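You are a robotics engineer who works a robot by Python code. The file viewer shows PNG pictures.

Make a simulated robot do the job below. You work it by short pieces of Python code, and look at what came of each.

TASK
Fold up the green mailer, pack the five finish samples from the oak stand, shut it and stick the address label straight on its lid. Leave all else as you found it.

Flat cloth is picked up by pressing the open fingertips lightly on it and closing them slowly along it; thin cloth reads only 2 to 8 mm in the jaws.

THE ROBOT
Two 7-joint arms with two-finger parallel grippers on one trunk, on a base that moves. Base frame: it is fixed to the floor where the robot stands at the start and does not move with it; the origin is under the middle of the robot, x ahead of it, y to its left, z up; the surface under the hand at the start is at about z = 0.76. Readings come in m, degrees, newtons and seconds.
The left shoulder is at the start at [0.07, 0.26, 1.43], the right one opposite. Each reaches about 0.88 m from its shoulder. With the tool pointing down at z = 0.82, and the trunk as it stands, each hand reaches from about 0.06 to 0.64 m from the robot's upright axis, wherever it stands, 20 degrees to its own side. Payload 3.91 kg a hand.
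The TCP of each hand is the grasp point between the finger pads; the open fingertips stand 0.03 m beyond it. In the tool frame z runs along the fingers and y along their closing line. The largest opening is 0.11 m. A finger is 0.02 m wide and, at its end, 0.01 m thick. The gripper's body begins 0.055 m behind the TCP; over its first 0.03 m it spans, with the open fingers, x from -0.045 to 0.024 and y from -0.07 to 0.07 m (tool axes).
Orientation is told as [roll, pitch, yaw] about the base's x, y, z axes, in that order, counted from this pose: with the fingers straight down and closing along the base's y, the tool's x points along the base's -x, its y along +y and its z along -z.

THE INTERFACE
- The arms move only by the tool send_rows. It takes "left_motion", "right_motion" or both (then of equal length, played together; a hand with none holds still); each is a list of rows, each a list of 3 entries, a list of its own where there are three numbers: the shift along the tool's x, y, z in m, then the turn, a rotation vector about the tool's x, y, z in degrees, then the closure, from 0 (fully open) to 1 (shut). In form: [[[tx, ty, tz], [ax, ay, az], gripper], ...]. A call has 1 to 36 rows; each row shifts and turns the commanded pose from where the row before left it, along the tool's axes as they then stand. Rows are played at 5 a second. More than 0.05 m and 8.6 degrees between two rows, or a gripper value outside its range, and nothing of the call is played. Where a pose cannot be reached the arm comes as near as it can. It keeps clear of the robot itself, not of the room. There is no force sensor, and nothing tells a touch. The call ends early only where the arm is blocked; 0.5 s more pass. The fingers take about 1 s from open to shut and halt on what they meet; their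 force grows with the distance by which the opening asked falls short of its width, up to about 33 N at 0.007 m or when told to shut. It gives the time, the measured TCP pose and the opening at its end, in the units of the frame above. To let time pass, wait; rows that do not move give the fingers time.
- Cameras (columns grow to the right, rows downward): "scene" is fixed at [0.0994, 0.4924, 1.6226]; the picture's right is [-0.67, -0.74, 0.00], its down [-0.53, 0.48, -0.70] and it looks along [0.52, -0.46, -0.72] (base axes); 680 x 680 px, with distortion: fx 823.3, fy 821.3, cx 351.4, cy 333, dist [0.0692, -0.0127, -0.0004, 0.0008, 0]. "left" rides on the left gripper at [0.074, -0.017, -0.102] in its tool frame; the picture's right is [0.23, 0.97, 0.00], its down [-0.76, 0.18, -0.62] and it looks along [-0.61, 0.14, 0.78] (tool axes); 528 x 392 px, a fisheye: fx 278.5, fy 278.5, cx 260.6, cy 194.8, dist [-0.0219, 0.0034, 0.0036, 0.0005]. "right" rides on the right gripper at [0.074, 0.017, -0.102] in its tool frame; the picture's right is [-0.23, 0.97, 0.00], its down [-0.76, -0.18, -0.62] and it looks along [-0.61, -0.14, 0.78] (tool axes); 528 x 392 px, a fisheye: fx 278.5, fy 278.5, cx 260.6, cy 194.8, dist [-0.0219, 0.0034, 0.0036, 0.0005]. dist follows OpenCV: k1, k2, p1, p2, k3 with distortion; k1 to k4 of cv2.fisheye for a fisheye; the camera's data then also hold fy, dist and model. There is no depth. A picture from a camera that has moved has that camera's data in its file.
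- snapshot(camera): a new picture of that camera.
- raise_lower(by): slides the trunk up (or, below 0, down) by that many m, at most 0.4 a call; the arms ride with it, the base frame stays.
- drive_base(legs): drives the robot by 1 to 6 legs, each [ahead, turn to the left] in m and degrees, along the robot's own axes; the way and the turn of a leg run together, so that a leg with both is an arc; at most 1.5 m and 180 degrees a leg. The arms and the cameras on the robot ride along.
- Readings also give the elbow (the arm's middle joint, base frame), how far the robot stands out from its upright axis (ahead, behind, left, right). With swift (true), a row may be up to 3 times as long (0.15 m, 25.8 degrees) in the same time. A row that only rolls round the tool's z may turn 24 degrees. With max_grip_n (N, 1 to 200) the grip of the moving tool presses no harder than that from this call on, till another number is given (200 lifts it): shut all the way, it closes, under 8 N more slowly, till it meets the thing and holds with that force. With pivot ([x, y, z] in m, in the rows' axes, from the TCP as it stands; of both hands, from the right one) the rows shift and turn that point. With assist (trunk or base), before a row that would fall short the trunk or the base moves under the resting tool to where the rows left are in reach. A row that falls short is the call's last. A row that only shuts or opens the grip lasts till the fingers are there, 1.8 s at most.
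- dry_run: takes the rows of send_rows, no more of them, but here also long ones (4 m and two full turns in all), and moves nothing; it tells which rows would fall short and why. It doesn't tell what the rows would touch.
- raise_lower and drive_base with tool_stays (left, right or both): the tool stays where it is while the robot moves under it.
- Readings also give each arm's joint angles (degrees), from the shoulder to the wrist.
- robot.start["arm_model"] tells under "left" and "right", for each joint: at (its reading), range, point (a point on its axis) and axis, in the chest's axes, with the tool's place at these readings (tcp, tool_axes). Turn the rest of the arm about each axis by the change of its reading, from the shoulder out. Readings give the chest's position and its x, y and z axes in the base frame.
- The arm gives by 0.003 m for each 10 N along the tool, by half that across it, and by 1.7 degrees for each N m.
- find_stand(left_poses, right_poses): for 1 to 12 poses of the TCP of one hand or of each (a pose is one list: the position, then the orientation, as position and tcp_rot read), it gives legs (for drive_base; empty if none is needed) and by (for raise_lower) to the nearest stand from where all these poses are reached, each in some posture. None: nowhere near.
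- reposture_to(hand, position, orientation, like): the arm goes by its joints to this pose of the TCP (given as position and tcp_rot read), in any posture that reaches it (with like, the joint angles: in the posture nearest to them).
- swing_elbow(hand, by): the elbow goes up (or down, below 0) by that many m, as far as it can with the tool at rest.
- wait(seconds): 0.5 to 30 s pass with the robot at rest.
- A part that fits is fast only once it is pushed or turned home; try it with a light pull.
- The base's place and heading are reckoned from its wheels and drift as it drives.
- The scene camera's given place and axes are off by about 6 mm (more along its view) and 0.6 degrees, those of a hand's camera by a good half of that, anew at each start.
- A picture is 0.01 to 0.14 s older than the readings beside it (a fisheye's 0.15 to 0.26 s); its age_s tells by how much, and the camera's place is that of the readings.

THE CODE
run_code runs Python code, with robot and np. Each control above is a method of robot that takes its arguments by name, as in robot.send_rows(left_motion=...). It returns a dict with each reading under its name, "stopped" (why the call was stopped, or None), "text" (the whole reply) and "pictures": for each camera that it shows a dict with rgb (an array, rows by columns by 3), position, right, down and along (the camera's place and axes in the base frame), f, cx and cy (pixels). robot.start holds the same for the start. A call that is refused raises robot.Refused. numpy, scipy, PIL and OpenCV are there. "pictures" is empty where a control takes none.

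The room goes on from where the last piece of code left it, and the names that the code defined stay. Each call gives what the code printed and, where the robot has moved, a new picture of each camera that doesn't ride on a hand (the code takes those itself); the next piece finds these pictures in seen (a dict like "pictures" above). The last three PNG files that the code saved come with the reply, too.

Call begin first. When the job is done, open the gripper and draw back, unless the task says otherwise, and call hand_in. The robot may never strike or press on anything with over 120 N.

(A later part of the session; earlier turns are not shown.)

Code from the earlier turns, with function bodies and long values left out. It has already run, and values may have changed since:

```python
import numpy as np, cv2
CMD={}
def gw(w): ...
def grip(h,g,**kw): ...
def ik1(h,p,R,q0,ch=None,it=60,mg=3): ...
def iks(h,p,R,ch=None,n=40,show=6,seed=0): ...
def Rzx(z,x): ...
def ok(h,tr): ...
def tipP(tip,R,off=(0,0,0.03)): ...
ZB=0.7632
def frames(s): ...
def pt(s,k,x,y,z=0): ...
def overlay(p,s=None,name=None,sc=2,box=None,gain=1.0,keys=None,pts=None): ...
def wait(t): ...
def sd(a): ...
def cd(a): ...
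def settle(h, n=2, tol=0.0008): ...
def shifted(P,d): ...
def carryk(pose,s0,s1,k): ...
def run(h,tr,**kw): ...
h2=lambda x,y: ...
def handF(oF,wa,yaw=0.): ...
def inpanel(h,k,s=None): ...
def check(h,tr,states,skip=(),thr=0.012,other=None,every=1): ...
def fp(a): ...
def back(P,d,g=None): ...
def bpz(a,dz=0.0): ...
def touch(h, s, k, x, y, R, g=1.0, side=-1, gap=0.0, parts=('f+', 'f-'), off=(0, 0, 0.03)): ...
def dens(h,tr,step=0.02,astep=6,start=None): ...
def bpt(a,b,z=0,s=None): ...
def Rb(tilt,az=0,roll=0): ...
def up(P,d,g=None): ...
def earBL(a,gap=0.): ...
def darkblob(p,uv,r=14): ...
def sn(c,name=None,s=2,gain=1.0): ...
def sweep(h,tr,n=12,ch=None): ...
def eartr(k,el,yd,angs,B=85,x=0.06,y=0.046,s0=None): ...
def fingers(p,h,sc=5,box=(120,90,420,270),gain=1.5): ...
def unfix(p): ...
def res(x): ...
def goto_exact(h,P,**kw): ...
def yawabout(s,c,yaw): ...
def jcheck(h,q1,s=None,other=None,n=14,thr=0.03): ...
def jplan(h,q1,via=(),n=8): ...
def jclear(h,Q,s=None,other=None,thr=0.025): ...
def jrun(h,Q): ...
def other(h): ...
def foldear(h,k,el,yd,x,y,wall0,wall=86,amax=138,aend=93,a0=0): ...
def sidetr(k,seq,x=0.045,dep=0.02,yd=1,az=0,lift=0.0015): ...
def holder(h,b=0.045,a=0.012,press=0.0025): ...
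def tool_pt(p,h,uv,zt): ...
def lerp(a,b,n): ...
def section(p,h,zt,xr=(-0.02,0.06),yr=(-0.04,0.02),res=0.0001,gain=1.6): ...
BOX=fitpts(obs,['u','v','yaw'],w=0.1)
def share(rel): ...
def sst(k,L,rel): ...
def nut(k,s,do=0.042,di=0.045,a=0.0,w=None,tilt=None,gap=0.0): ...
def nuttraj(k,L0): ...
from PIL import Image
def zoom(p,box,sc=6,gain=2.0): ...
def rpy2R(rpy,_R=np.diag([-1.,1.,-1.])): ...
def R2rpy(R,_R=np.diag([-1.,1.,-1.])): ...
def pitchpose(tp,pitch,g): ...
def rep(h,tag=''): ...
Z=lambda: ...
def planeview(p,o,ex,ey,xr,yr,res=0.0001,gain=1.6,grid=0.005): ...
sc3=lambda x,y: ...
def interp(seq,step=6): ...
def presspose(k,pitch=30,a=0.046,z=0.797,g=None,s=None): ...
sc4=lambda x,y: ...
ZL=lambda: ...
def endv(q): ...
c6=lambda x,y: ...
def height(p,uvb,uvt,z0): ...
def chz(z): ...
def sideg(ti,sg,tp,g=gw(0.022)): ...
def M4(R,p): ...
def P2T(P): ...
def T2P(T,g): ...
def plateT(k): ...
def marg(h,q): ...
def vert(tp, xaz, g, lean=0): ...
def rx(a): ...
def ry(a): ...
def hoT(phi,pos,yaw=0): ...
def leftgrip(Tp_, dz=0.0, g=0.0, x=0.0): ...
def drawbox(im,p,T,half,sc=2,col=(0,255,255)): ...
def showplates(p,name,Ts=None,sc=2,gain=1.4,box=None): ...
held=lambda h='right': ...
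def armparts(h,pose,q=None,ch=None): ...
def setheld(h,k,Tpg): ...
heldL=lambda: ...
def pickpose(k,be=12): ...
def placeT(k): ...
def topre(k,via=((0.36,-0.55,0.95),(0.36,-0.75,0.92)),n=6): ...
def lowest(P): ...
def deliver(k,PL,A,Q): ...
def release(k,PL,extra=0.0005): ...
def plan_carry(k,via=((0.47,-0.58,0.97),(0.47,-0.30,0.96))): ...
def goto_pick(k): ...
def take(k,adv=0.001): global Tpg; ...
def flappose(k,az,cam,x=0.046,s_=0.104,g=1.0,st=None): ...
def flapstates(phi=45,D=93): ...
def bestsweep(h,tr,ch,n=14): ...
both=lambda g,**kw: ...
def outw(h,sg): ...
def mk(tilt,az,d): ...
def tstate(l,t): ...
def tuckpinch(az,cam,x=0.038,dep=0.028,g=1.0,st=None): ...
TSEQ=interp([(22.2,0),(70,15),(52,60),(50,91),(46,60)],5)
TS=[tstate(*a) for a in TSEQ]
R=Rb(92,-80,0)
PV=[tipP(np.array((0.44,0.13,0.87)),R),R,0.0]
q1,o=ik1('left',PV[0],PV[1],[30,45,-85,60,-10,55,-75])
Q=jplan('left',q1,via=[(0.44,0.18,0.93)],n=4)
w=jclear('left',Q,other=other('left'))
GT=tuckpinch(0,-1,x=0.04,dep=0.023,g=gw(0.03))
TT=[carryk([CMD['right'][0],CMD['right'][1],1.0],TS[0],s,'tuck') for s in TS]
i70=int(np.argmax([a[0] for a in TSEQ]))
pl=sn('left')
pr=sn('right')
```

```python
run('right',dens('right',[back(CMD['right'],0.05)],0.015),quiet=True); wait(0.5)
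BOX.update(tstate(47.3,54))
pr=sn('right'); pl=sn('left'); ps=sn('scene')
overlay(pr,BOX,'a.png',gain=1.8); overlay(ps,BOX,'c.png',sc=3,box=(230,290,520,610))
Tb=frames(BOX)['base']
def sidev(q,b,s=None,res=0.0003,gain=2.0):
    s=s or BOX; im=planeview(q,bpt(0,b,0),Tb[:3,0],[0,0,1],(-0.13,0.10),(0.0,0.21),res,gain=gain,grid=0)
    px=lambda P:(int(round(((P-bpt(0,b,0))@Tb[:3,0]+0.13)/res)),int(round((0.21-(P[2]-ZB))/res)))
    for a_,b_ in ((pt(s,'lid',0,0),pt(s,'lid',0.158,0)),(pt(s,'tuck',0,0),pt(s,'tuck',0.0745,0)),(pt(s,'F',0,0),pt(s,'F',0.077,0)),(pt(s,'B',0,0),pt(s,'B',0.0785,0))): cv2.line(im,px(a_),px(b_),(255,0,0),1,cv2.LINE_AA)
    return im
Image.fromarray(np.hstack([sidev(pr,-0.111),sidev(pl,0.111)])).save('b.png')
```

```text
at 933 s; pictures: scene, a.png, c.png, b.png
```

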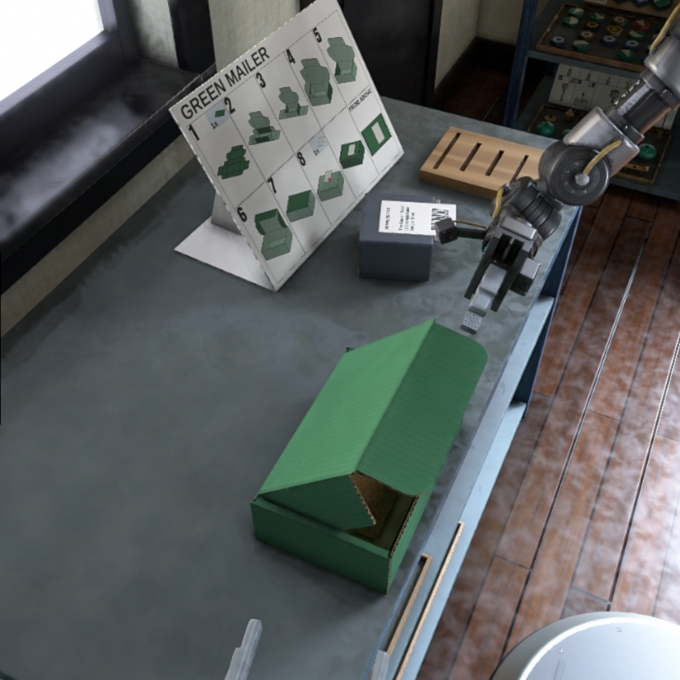

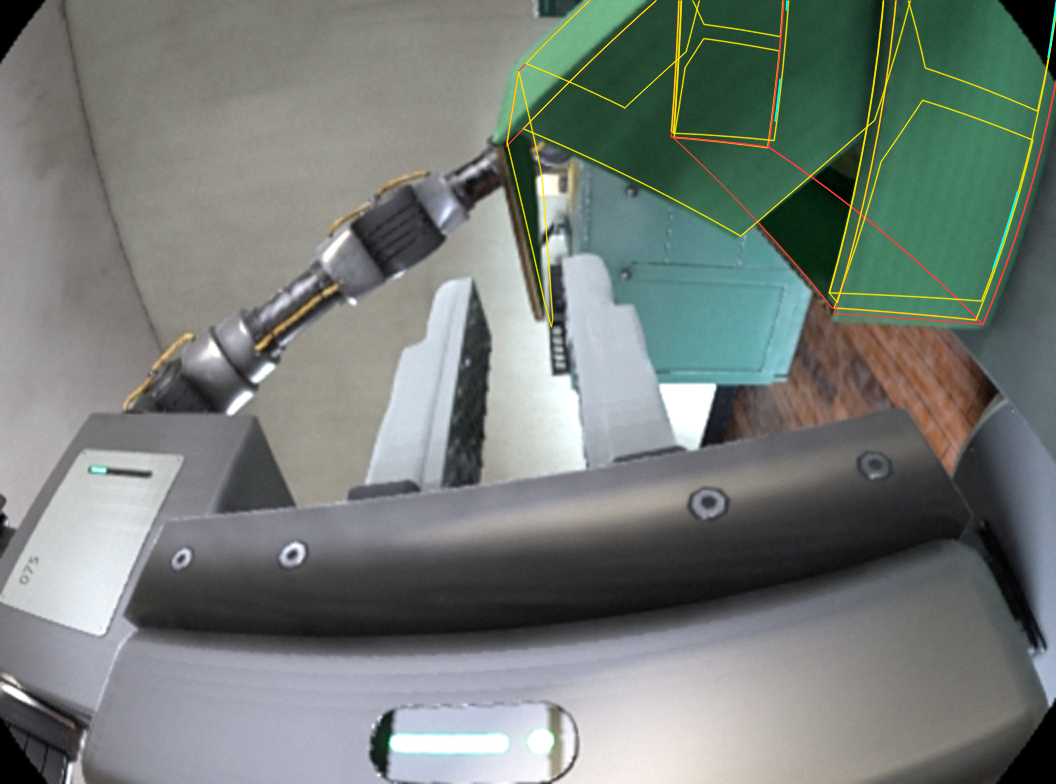

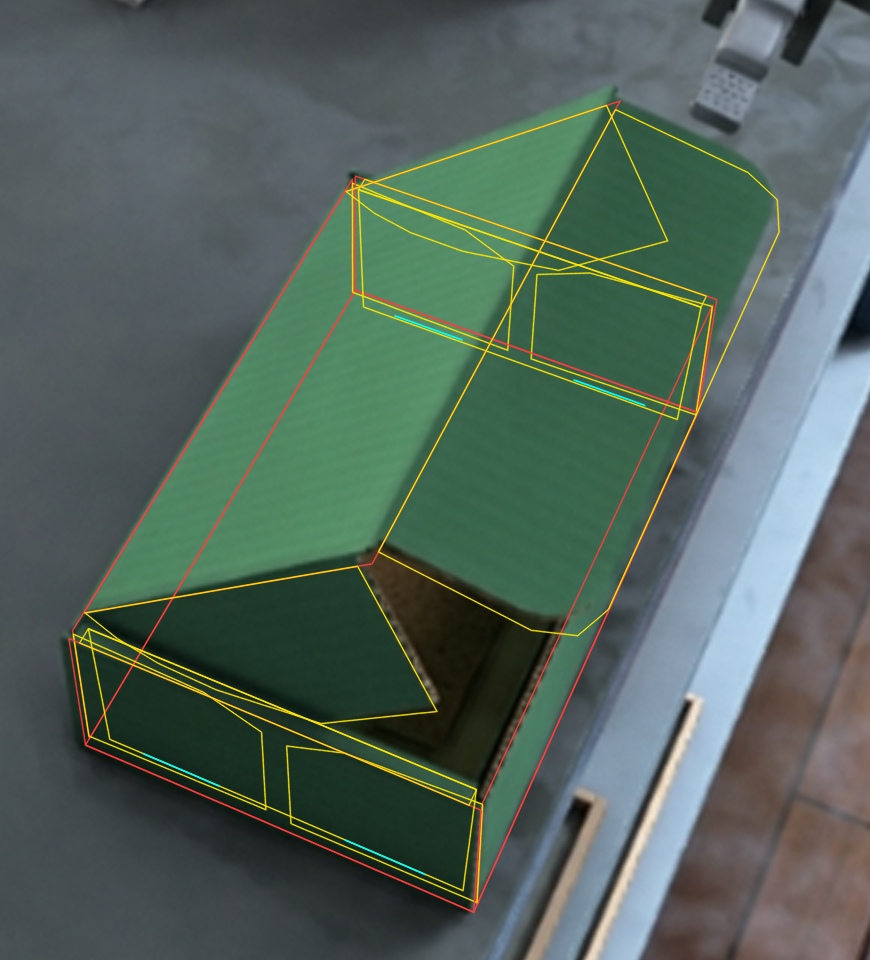

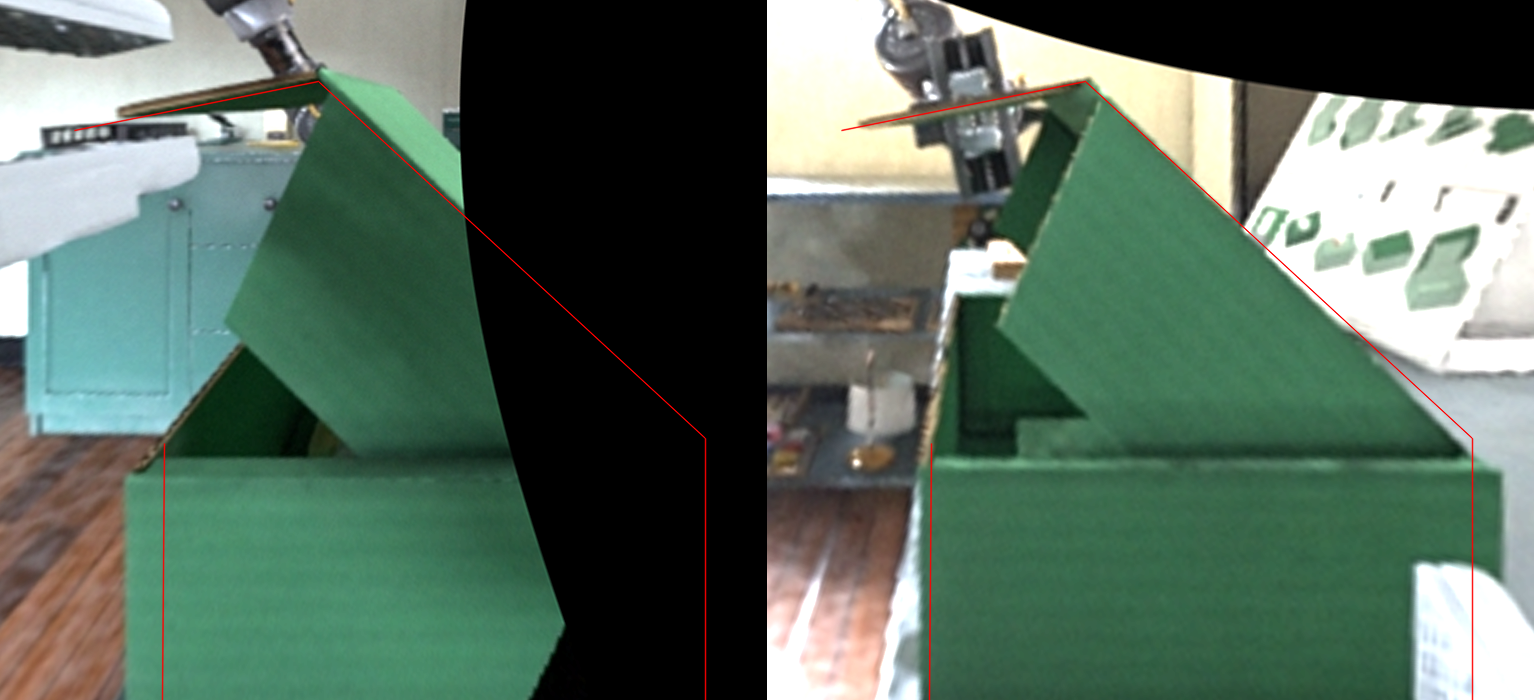

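```python
BOX.update(tstate(47,54.5))
def nutT(s,d1=0.036,d2=0.040,bc=-0.06,psi=25,gap1=0.0,gap2=0.0):
    Tl=frames(s)['lid']; sy=np.sign(Tl[1,1]); Vb=frames(s)['base'][:3,1]
    P1=pt(s,'lid',0.158-d1,sy*bc,-0.0024-gap1); P2=pt(s,'tuck',d2,sy*bc,-0.0024-gap2)
    w=np.linalg.norm(P1-P2); e=(P1-P2)/w; m=np.cross(e,Vb); m=m if m[2]<0 else -m
    R=Rzx(Vb*cd(psi)+m*sd(psi),Vb*sd(psi)-m*cd(psi))
    return [tipP((P1+P2)/2,R,(-0.009,0,0.029)),R,gw(w)]
NSEQ=interp([(47,54.5),(50,80),(56,108),(64,108)],3.5); NS=[tstate(*a) for a in NSEQ]
NT=[nutT(s,gap1=0.001) for s in NS]
n0=nutT(NS[0],gap1=0.008,gap2=0.008); pre=back(up(n0,0.012),0.075)
tr=dens('right',[shifted([CMD['right'][0],CMD['right'][1],n0[2]],(0,-0.025,0.01)),pre,up(n0,0.005),n0],0.015,5)
qs=check('right',tr+NT,[BOX]*len(tr)+NS,other=other('right'),skip=[]); print(qs[len(tr)][0].round(),qs[-1][0].round()); print(ok('right',tr+NT))
print([(round(a),round(b),round(0.11*(1-P[2]),3)) for (a,b),P in zip(NSEQ,NT)])
print(check('right',tr,BOX) and None)
```

```text
check right 46 {('f+', 'lid'): (0, 23), ('f-', 'tuck'): (-1, 23)}
[  64.   28. -120.   82.    4.   29. -114.] [  53.   28. -126.   84.   27.   11. -159.]
True
[(47, 54, 0.07), (47, 57, 0.07), (48, 60, 0.069), (48, 63, 0.068), (48, 66, 0.067), (49, 69, 0.066), (49, 72, 0.065), (49, 74, 0.064), (50, 77, 0.063), (50, 80, 0.062), (51, 83, 0.061), (51, 86, 0.06), (52, 88, 0.059), (52, 91, 0.057), (53, 94, 0.056), (54, 97, 0.055), (54, 100, 0.054), (55, 102, 0.052), (55, 105, 0.051), (56, 108, 0.05), (59, 108, 0.05), (61, 108, 0.05), (64, 108, 0.05)]
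check right 23 {('f+', 'lid'): (7, 22), ('f-', 'tuck'): (7, 22)}
None
at 933 s; pictures: scene
```

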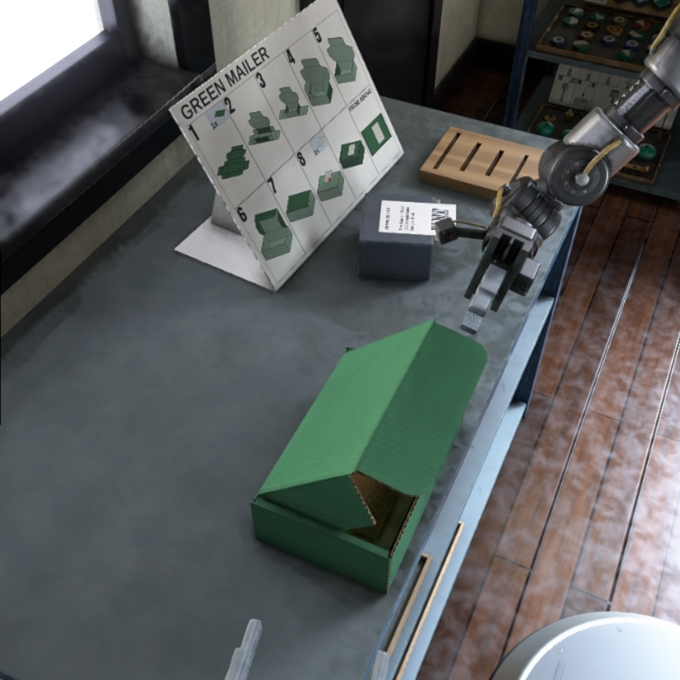

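```python
from scipy.optimize import brentq
def nutW(s,w=0.062,**kw):
    d1=brentq(lambda d:0.11*(1-nutT(s,d1=d,**kw)[2])-w,0.005,0.08); return nutT(s,d1=d1,**kw)
NT=[nutW(s,gap1=0.001) for s in NS]
n0=up(NT[0],0.008); pre=back(up(n0,0.012),0.075)
tr=dens('right',[shifted([CMD['right'][0],CMD['right'][1],n0[2]],(0,-0.025,0.01)),pre,up(n0,0.005),n0],0.015,5)
qs=check('right',tr+NT,[BOX]*len(tr)+NS,other=other('right'),skip=[]); print(qs[len(tr)][0].round(),qs[-1][0].round()); 
check('right',tr,BOX)
if ok('right',tr+NT):
    run('right',tr); wait(0.5); rep('right')
    pr=sn('right'); pl=sn('left'); overlay(pr,BOX,'a.png',gain=1.5); Image.fromarray(sidev(pl,0.111)).save('b.png')
```

```text
check right 47 {('f+', 'lid'): (-1, 24), ('f-', 'tuck'): (-1, 24)}
[  64.   29. -120.   86.    4.   25. -118.] [  56.   27. -123.   80.   18.   17. -144.]
check right 24 {('f+', 'lid'): (5, 23), ('f-', 'tuck'): (6, 23)}
right meas [ 0.4582 -0.1919  0.9666] err [-0.0001  0.0012 -0.0005] ang 0.2 w 0.0623 q [64.3, 29.7, -119.0, 86.7, 2.7, 24.5, -118.2] elb [ 0.3757 -0.5715  1.2534]
 [ 0.4553 -0.1646  0.9541] [-0.5  1.3 -0.5] ang 0.2 0.0623
at 939 s; pictures: scene, a.png, b.png
```

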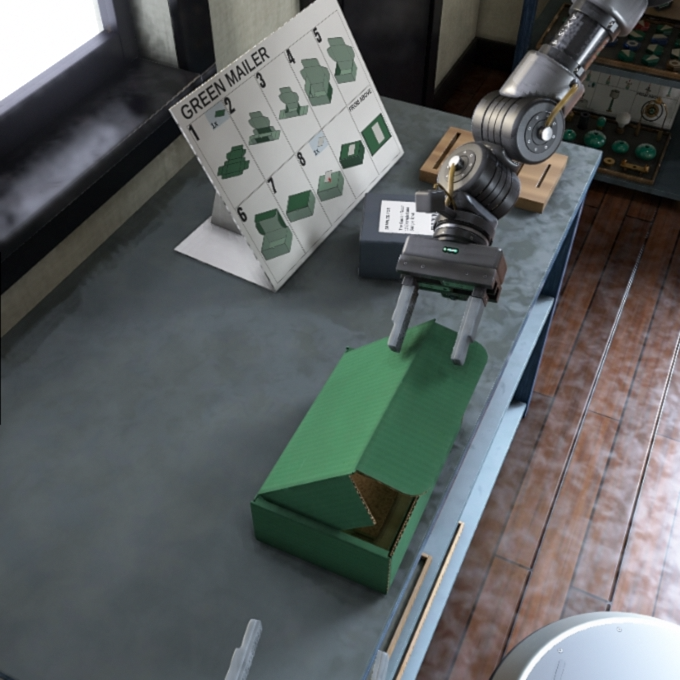

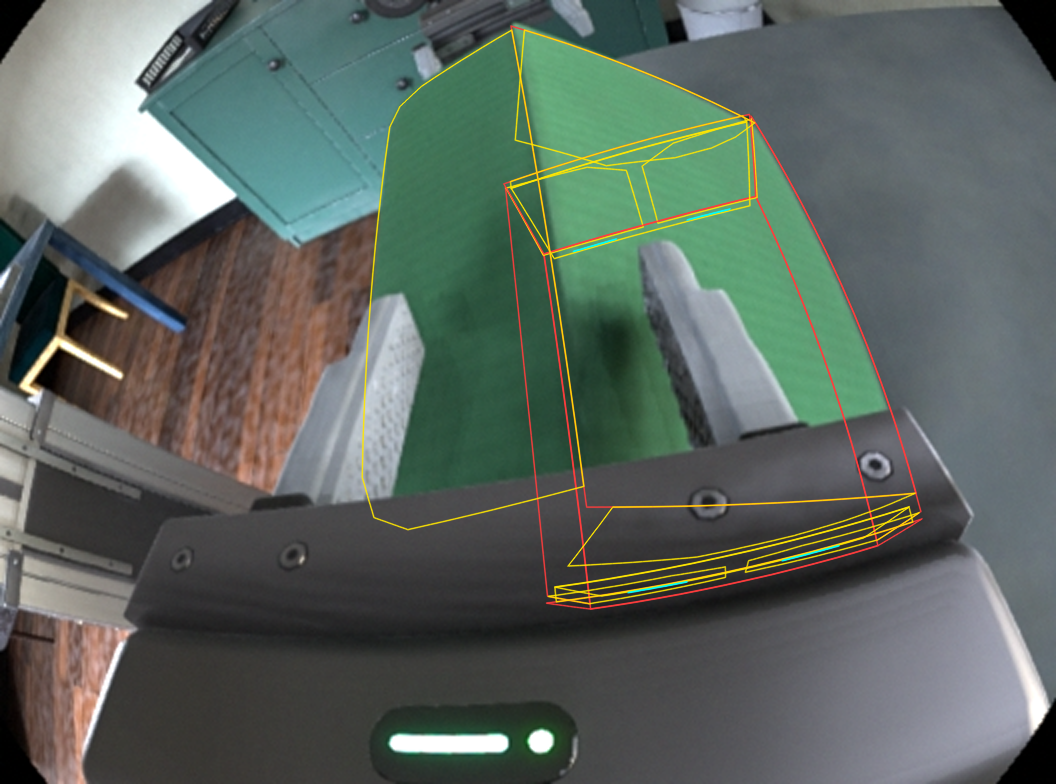

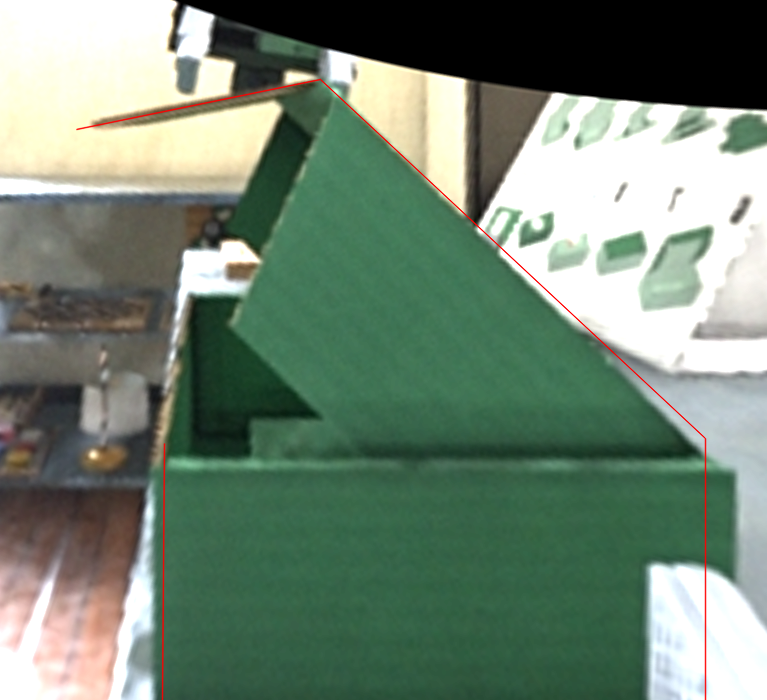

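```python
run('right',dens('right',[NT[0]],0.004)+NT[1:10],quiet=True); wait(0.5); rep('right'); ims=[sidev(sn('left'),0.111,NS[9],res=0.0004)]
run('right',NT[10:16],quiet=True); wait(0.5); rep('right'); ims.append(sidev(sn('left'),0.111,NS[15],res=0.0004))
Image.fromarray(np.hstack(ims)).save('b.png')
pr=sn('right'); overlay(pr,NS[15],'a.png',gain=1.5)
```

```text
[ 0.4552 -0.1661  0.9305] [-1.1 -0.3  1.5] ang 0.5 0.0623
 [ 0.4598 -0.1666  0.9144] [ 0.1 -0.8  0.6] ang 0.5 0.0623
at 944 s; pictures: scene, b.png, a.png
```

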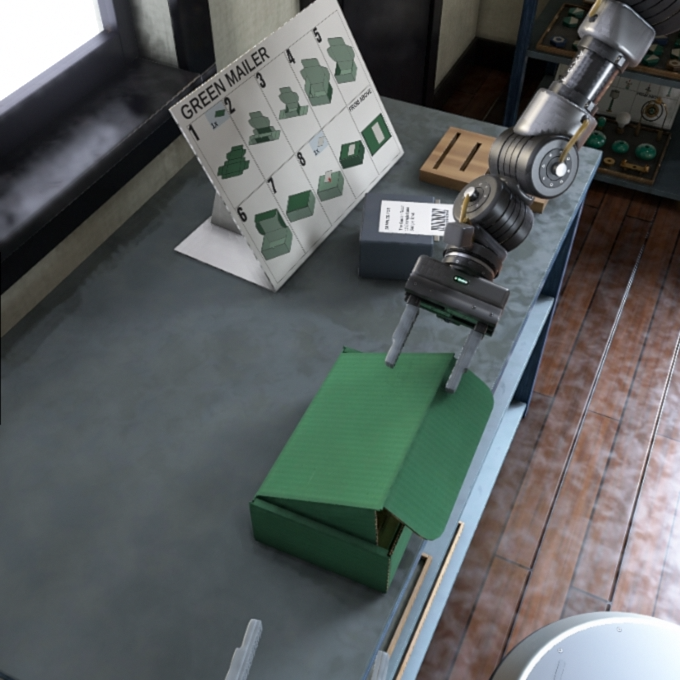

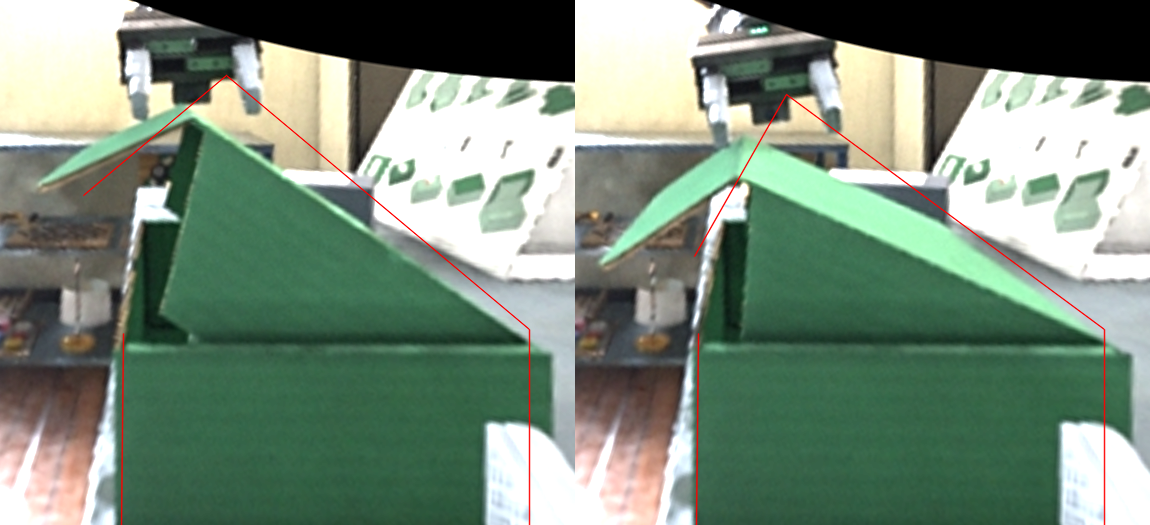

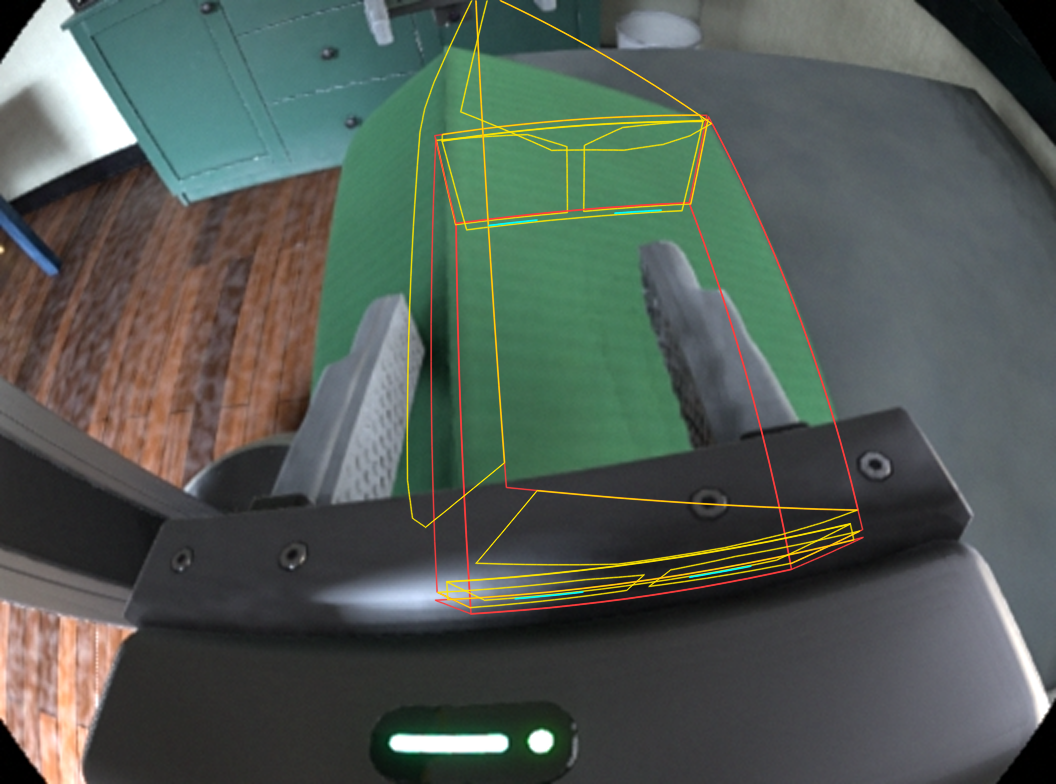

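```python
run('right',dens('right',[up(CMD['right'],0.055)],0.006),quiet=True); wait(0.8)
pl=sn('left'); pr=sn('right')
BOX.update(tstate(50,55))
Image.fromarray(sidev(pl,0.111)).save('b.png'); overlay(pr,BOX,'a.png',gain=1.5)
```

```text
at 947 s; pictures: scene, b.png, a.png
```

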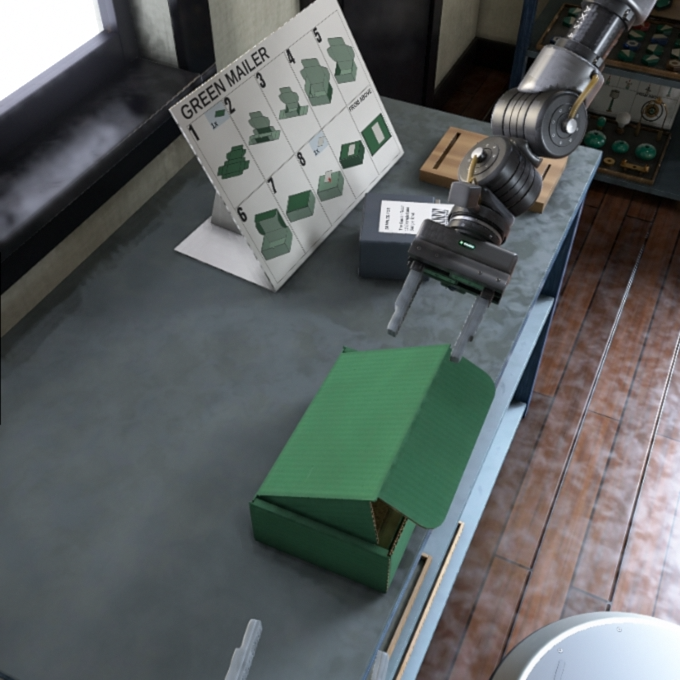

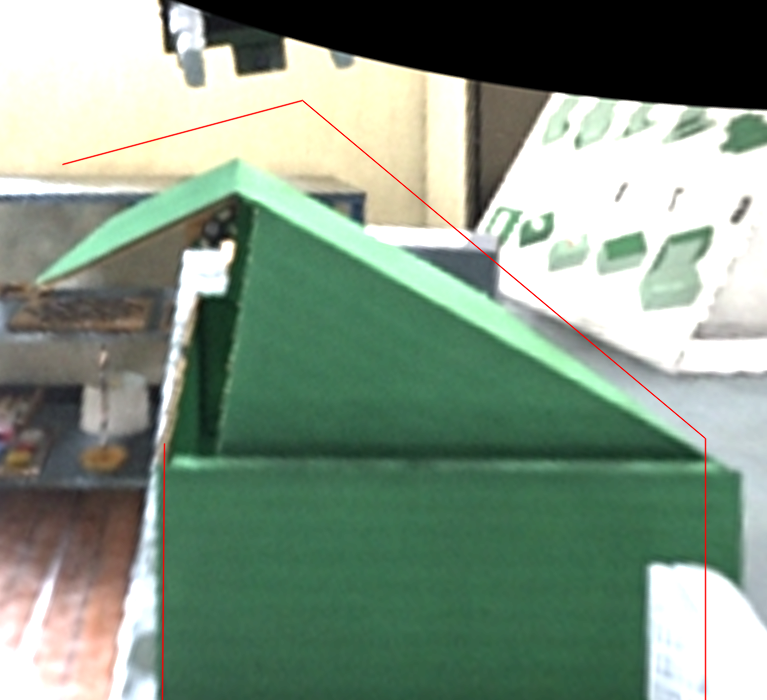

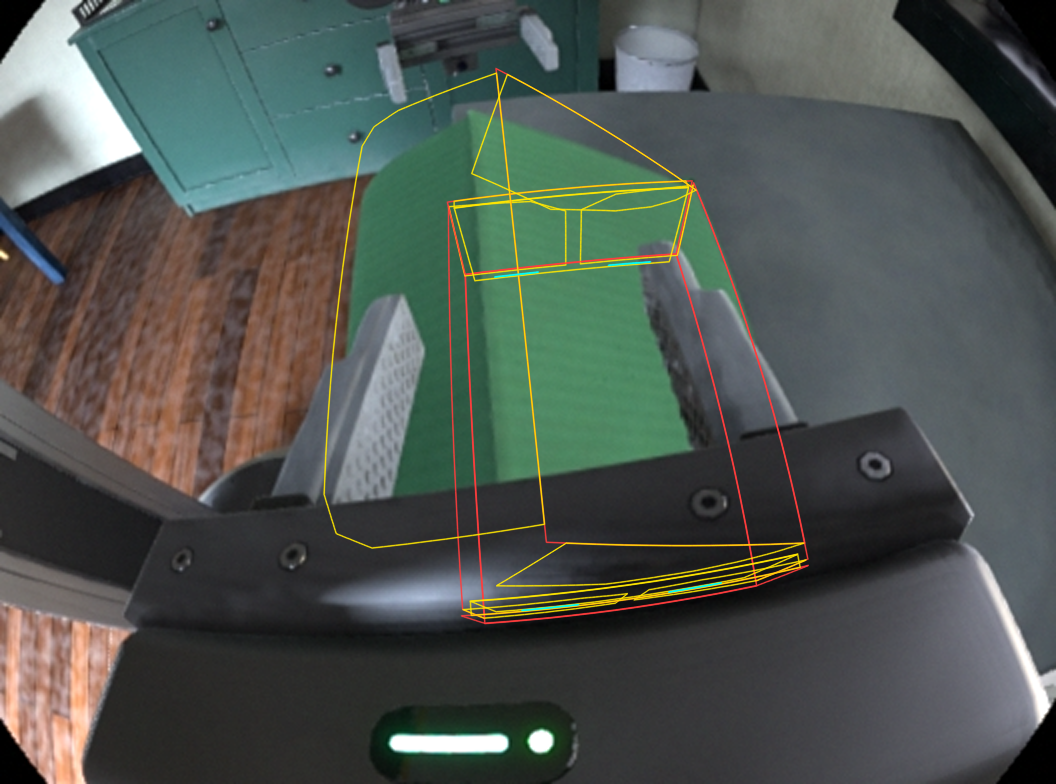

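```python
BOX.update(u=0.4985); BOX.update(tstate(62.7,53)); Tb=frames(BOX)['base']
overlay(pr,BOX,'a.png',gain=1.5)
def tuckpinchL(st,x=0.042,dep=0.022,g=1.0):
    T=frames(st)['tuck']; sy=np.sign(T[1,1]); R=Rzx(T[:3,:3]@np.array([0,-sy,0.]),-T[:3,0])
    return [tipP((T@[x,sy*(0.109-dep),-0.0014,1])[:3],R),R,g]
LSEQ=interp([(62.7,53),(54,62),(55,87)],4); LS=[tstate(*a) for a in LSEQ]
GL=tuckpinchL(BOX,g=gw(0.03)); preL=back(GL,0.05)
LT=[carryk([GL[0],GL[1],1.0],BOX,s,'tuck') for s in LS]
tr=dens('left',[preL,GL],0.015,6)
qs=check('left',tr+LT,[BOX]*len(tr)+LS,skip=[('f','tuck')],other=other('left')); print(qs[len(tr)][0].round(),qs[-1][0].round(),ok('left',tr+LT))
run('left',dens('left',[preL],0.015,6)); wait(0.5)
pl=sn('left'); overlay(pl,BOX,'b.png',gain=1.6)
```

```text
check left 26 {('f-', 'DL'): (4, 25)}
[ 31.  37. -89.  66.   0.  61. -84.] [  34.   36.  -94.   62.    9.   63. -102.] True
left meas [0.3986 0.0556 0.8977] err [-0.0002 -0.0001  0.0005] ang 0.2 w 0.03 q [30.5, 40.3, -88.6, 62.0, 0.2, 67.7, -84.2] elb [0.2409 0.3326 1.1493]
at 950 s; pictures: scene, a.png, b.png
```

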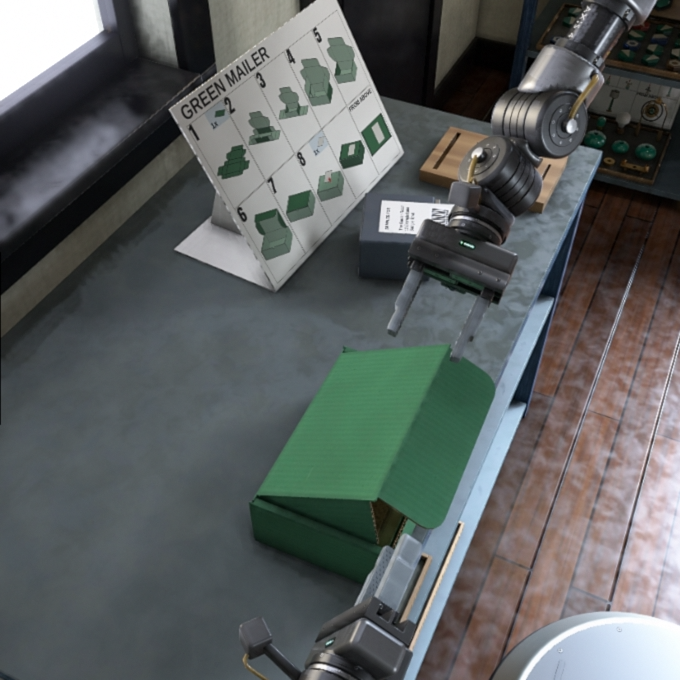

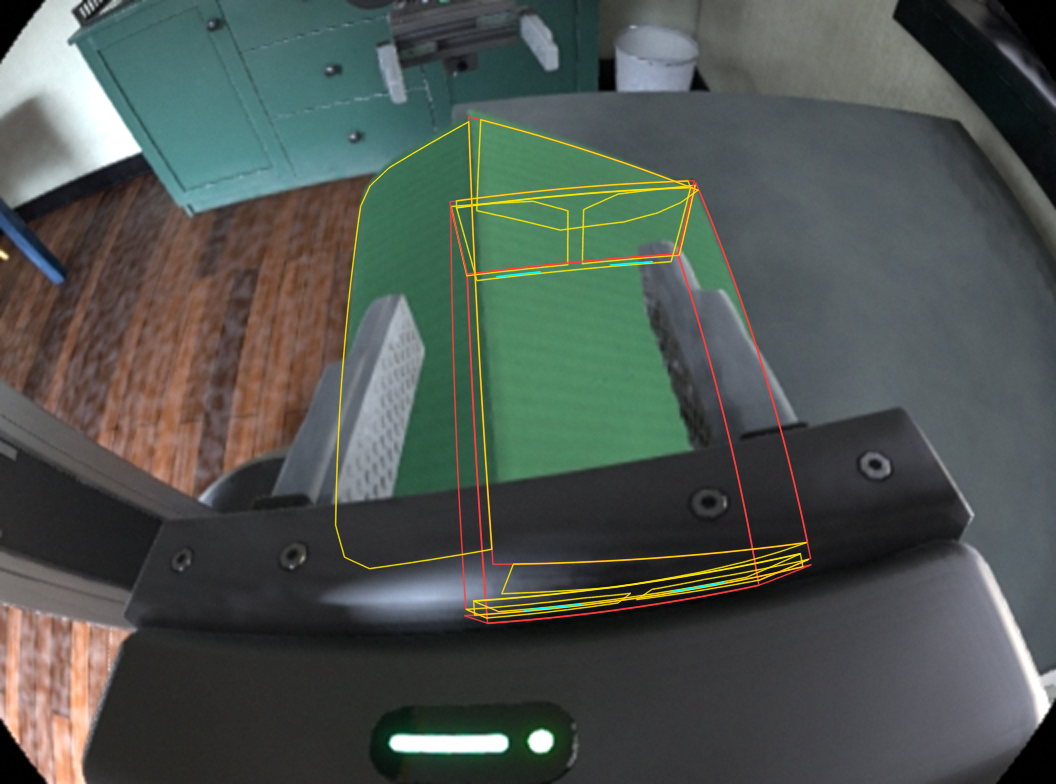

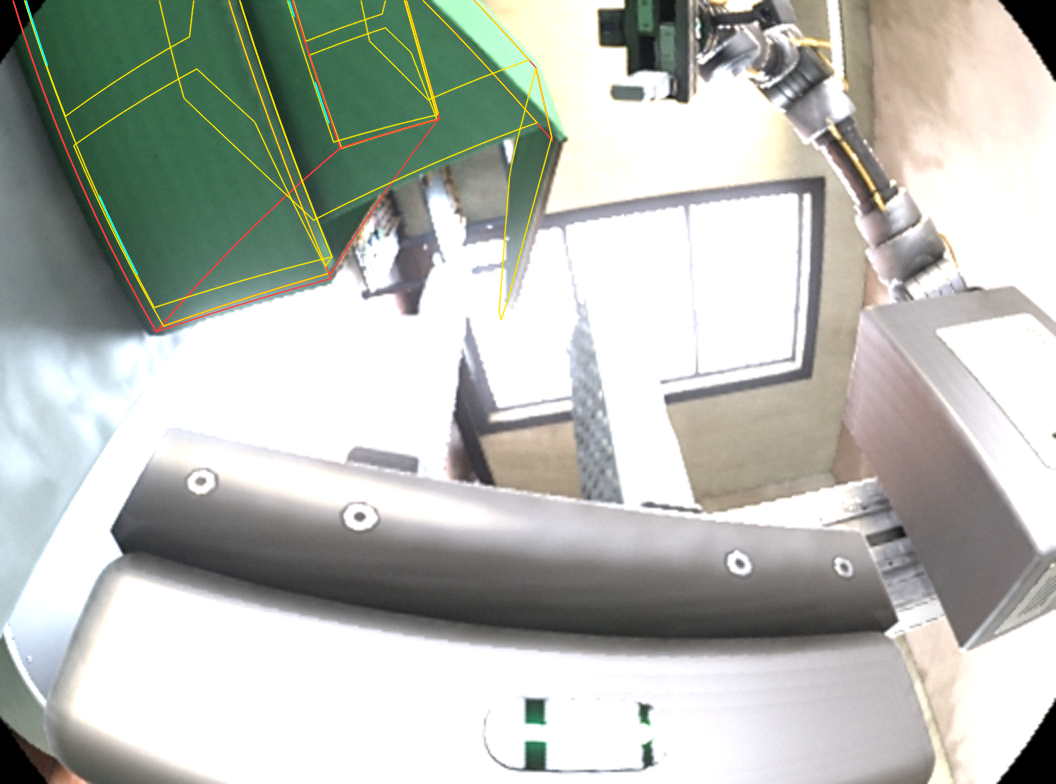

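```python
run('left',dens('left',[GL],0.012),quiet=True); settle('left')
grip('left',gw(0.009),quiet=True); grip('left',1.0,quiet=True,max_grip_n=20); wait(0.5); rep('left')
LT=[carryk([CMD['left'][0],CMD['left'][1],1.0],BOX,s,'tuck') for s in LS]
run('left',LT[1:],quiet=True); wait(0.5); rep('left'); BOX.update(LS[-1])
pl=sn('left'); overlay(pl,BOX,'b.png',gain=1.2); pr=sn('right'); overlay(pr,BOX,'a.png',gain=1.5)
def nutW(s,w=0.085,**kw):
    d1=brentq(lambda d:0.11*(1-nutT(s,d1=d,**kw)[2])-w,0.005,0.10); return nutT(s,d1=d1,**kw)
K=[(55,87,0.062),(55.5,94,0.062),(56.5,101,0.062),(58,108,0.062),(61,108,0.058),(64,108,0.050),(67,107,0.044),(70,105,0.038)]
K2=[tuple(np.array(a)+(np.array(b)-np.array(a))*f) for a,b in zip(K[:-1],K[1:]) for f in (0,0.5)]+[K[-1]]
NS=[tstate(a,b) for a,b,_ in K2]; NT=[nutW(s,d2=k[2],gap1=0.001) for s,k in zip(NS,K2)]
n0=nutW(NS[0],d2=0.062,gap1=0.006,gap2=0.006)
tr=dens('right',[up(n0,0.04),up(n0,0.01),n0],0.012,5)
qs=check('right',tr+NT,[BOX]*len(tr)+NS,other=other('right')); print(qs[len(tr)][0].round(),qs[-1][0].round(),ok('right',tr+NT)); check('right',tr,BOX);
```

```text
left left over [ 0.  -0.1 -0.2]
 [ 0.3998 -0.0244  0.8971] [-0.4  0.1 -1.8] ang 0.2 0.002
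 [ 0.4217 -0.0241  0.9008] [-0.4  0.1 -0.9] ang 0.8 0.0018
check right 22 {('f-', 'tuck'): (-1, 7), ('f+', 'lid'): (0, 7), ('body', 'lid'): (8, 13), ('body', 'DR'): (10, 13), ('f-', 'lid'): (11, 21)}
[  57.   29. -123.   84.   16.   16. -143.] [  54.   25. -121.   73.   13.   24. -136.] True
check right 7 {('f-', 'tuck'): (5, 6), ('f+', 'lid'): (5, 6)}
at 957 s; pictures: scene, b.png, a.png
```

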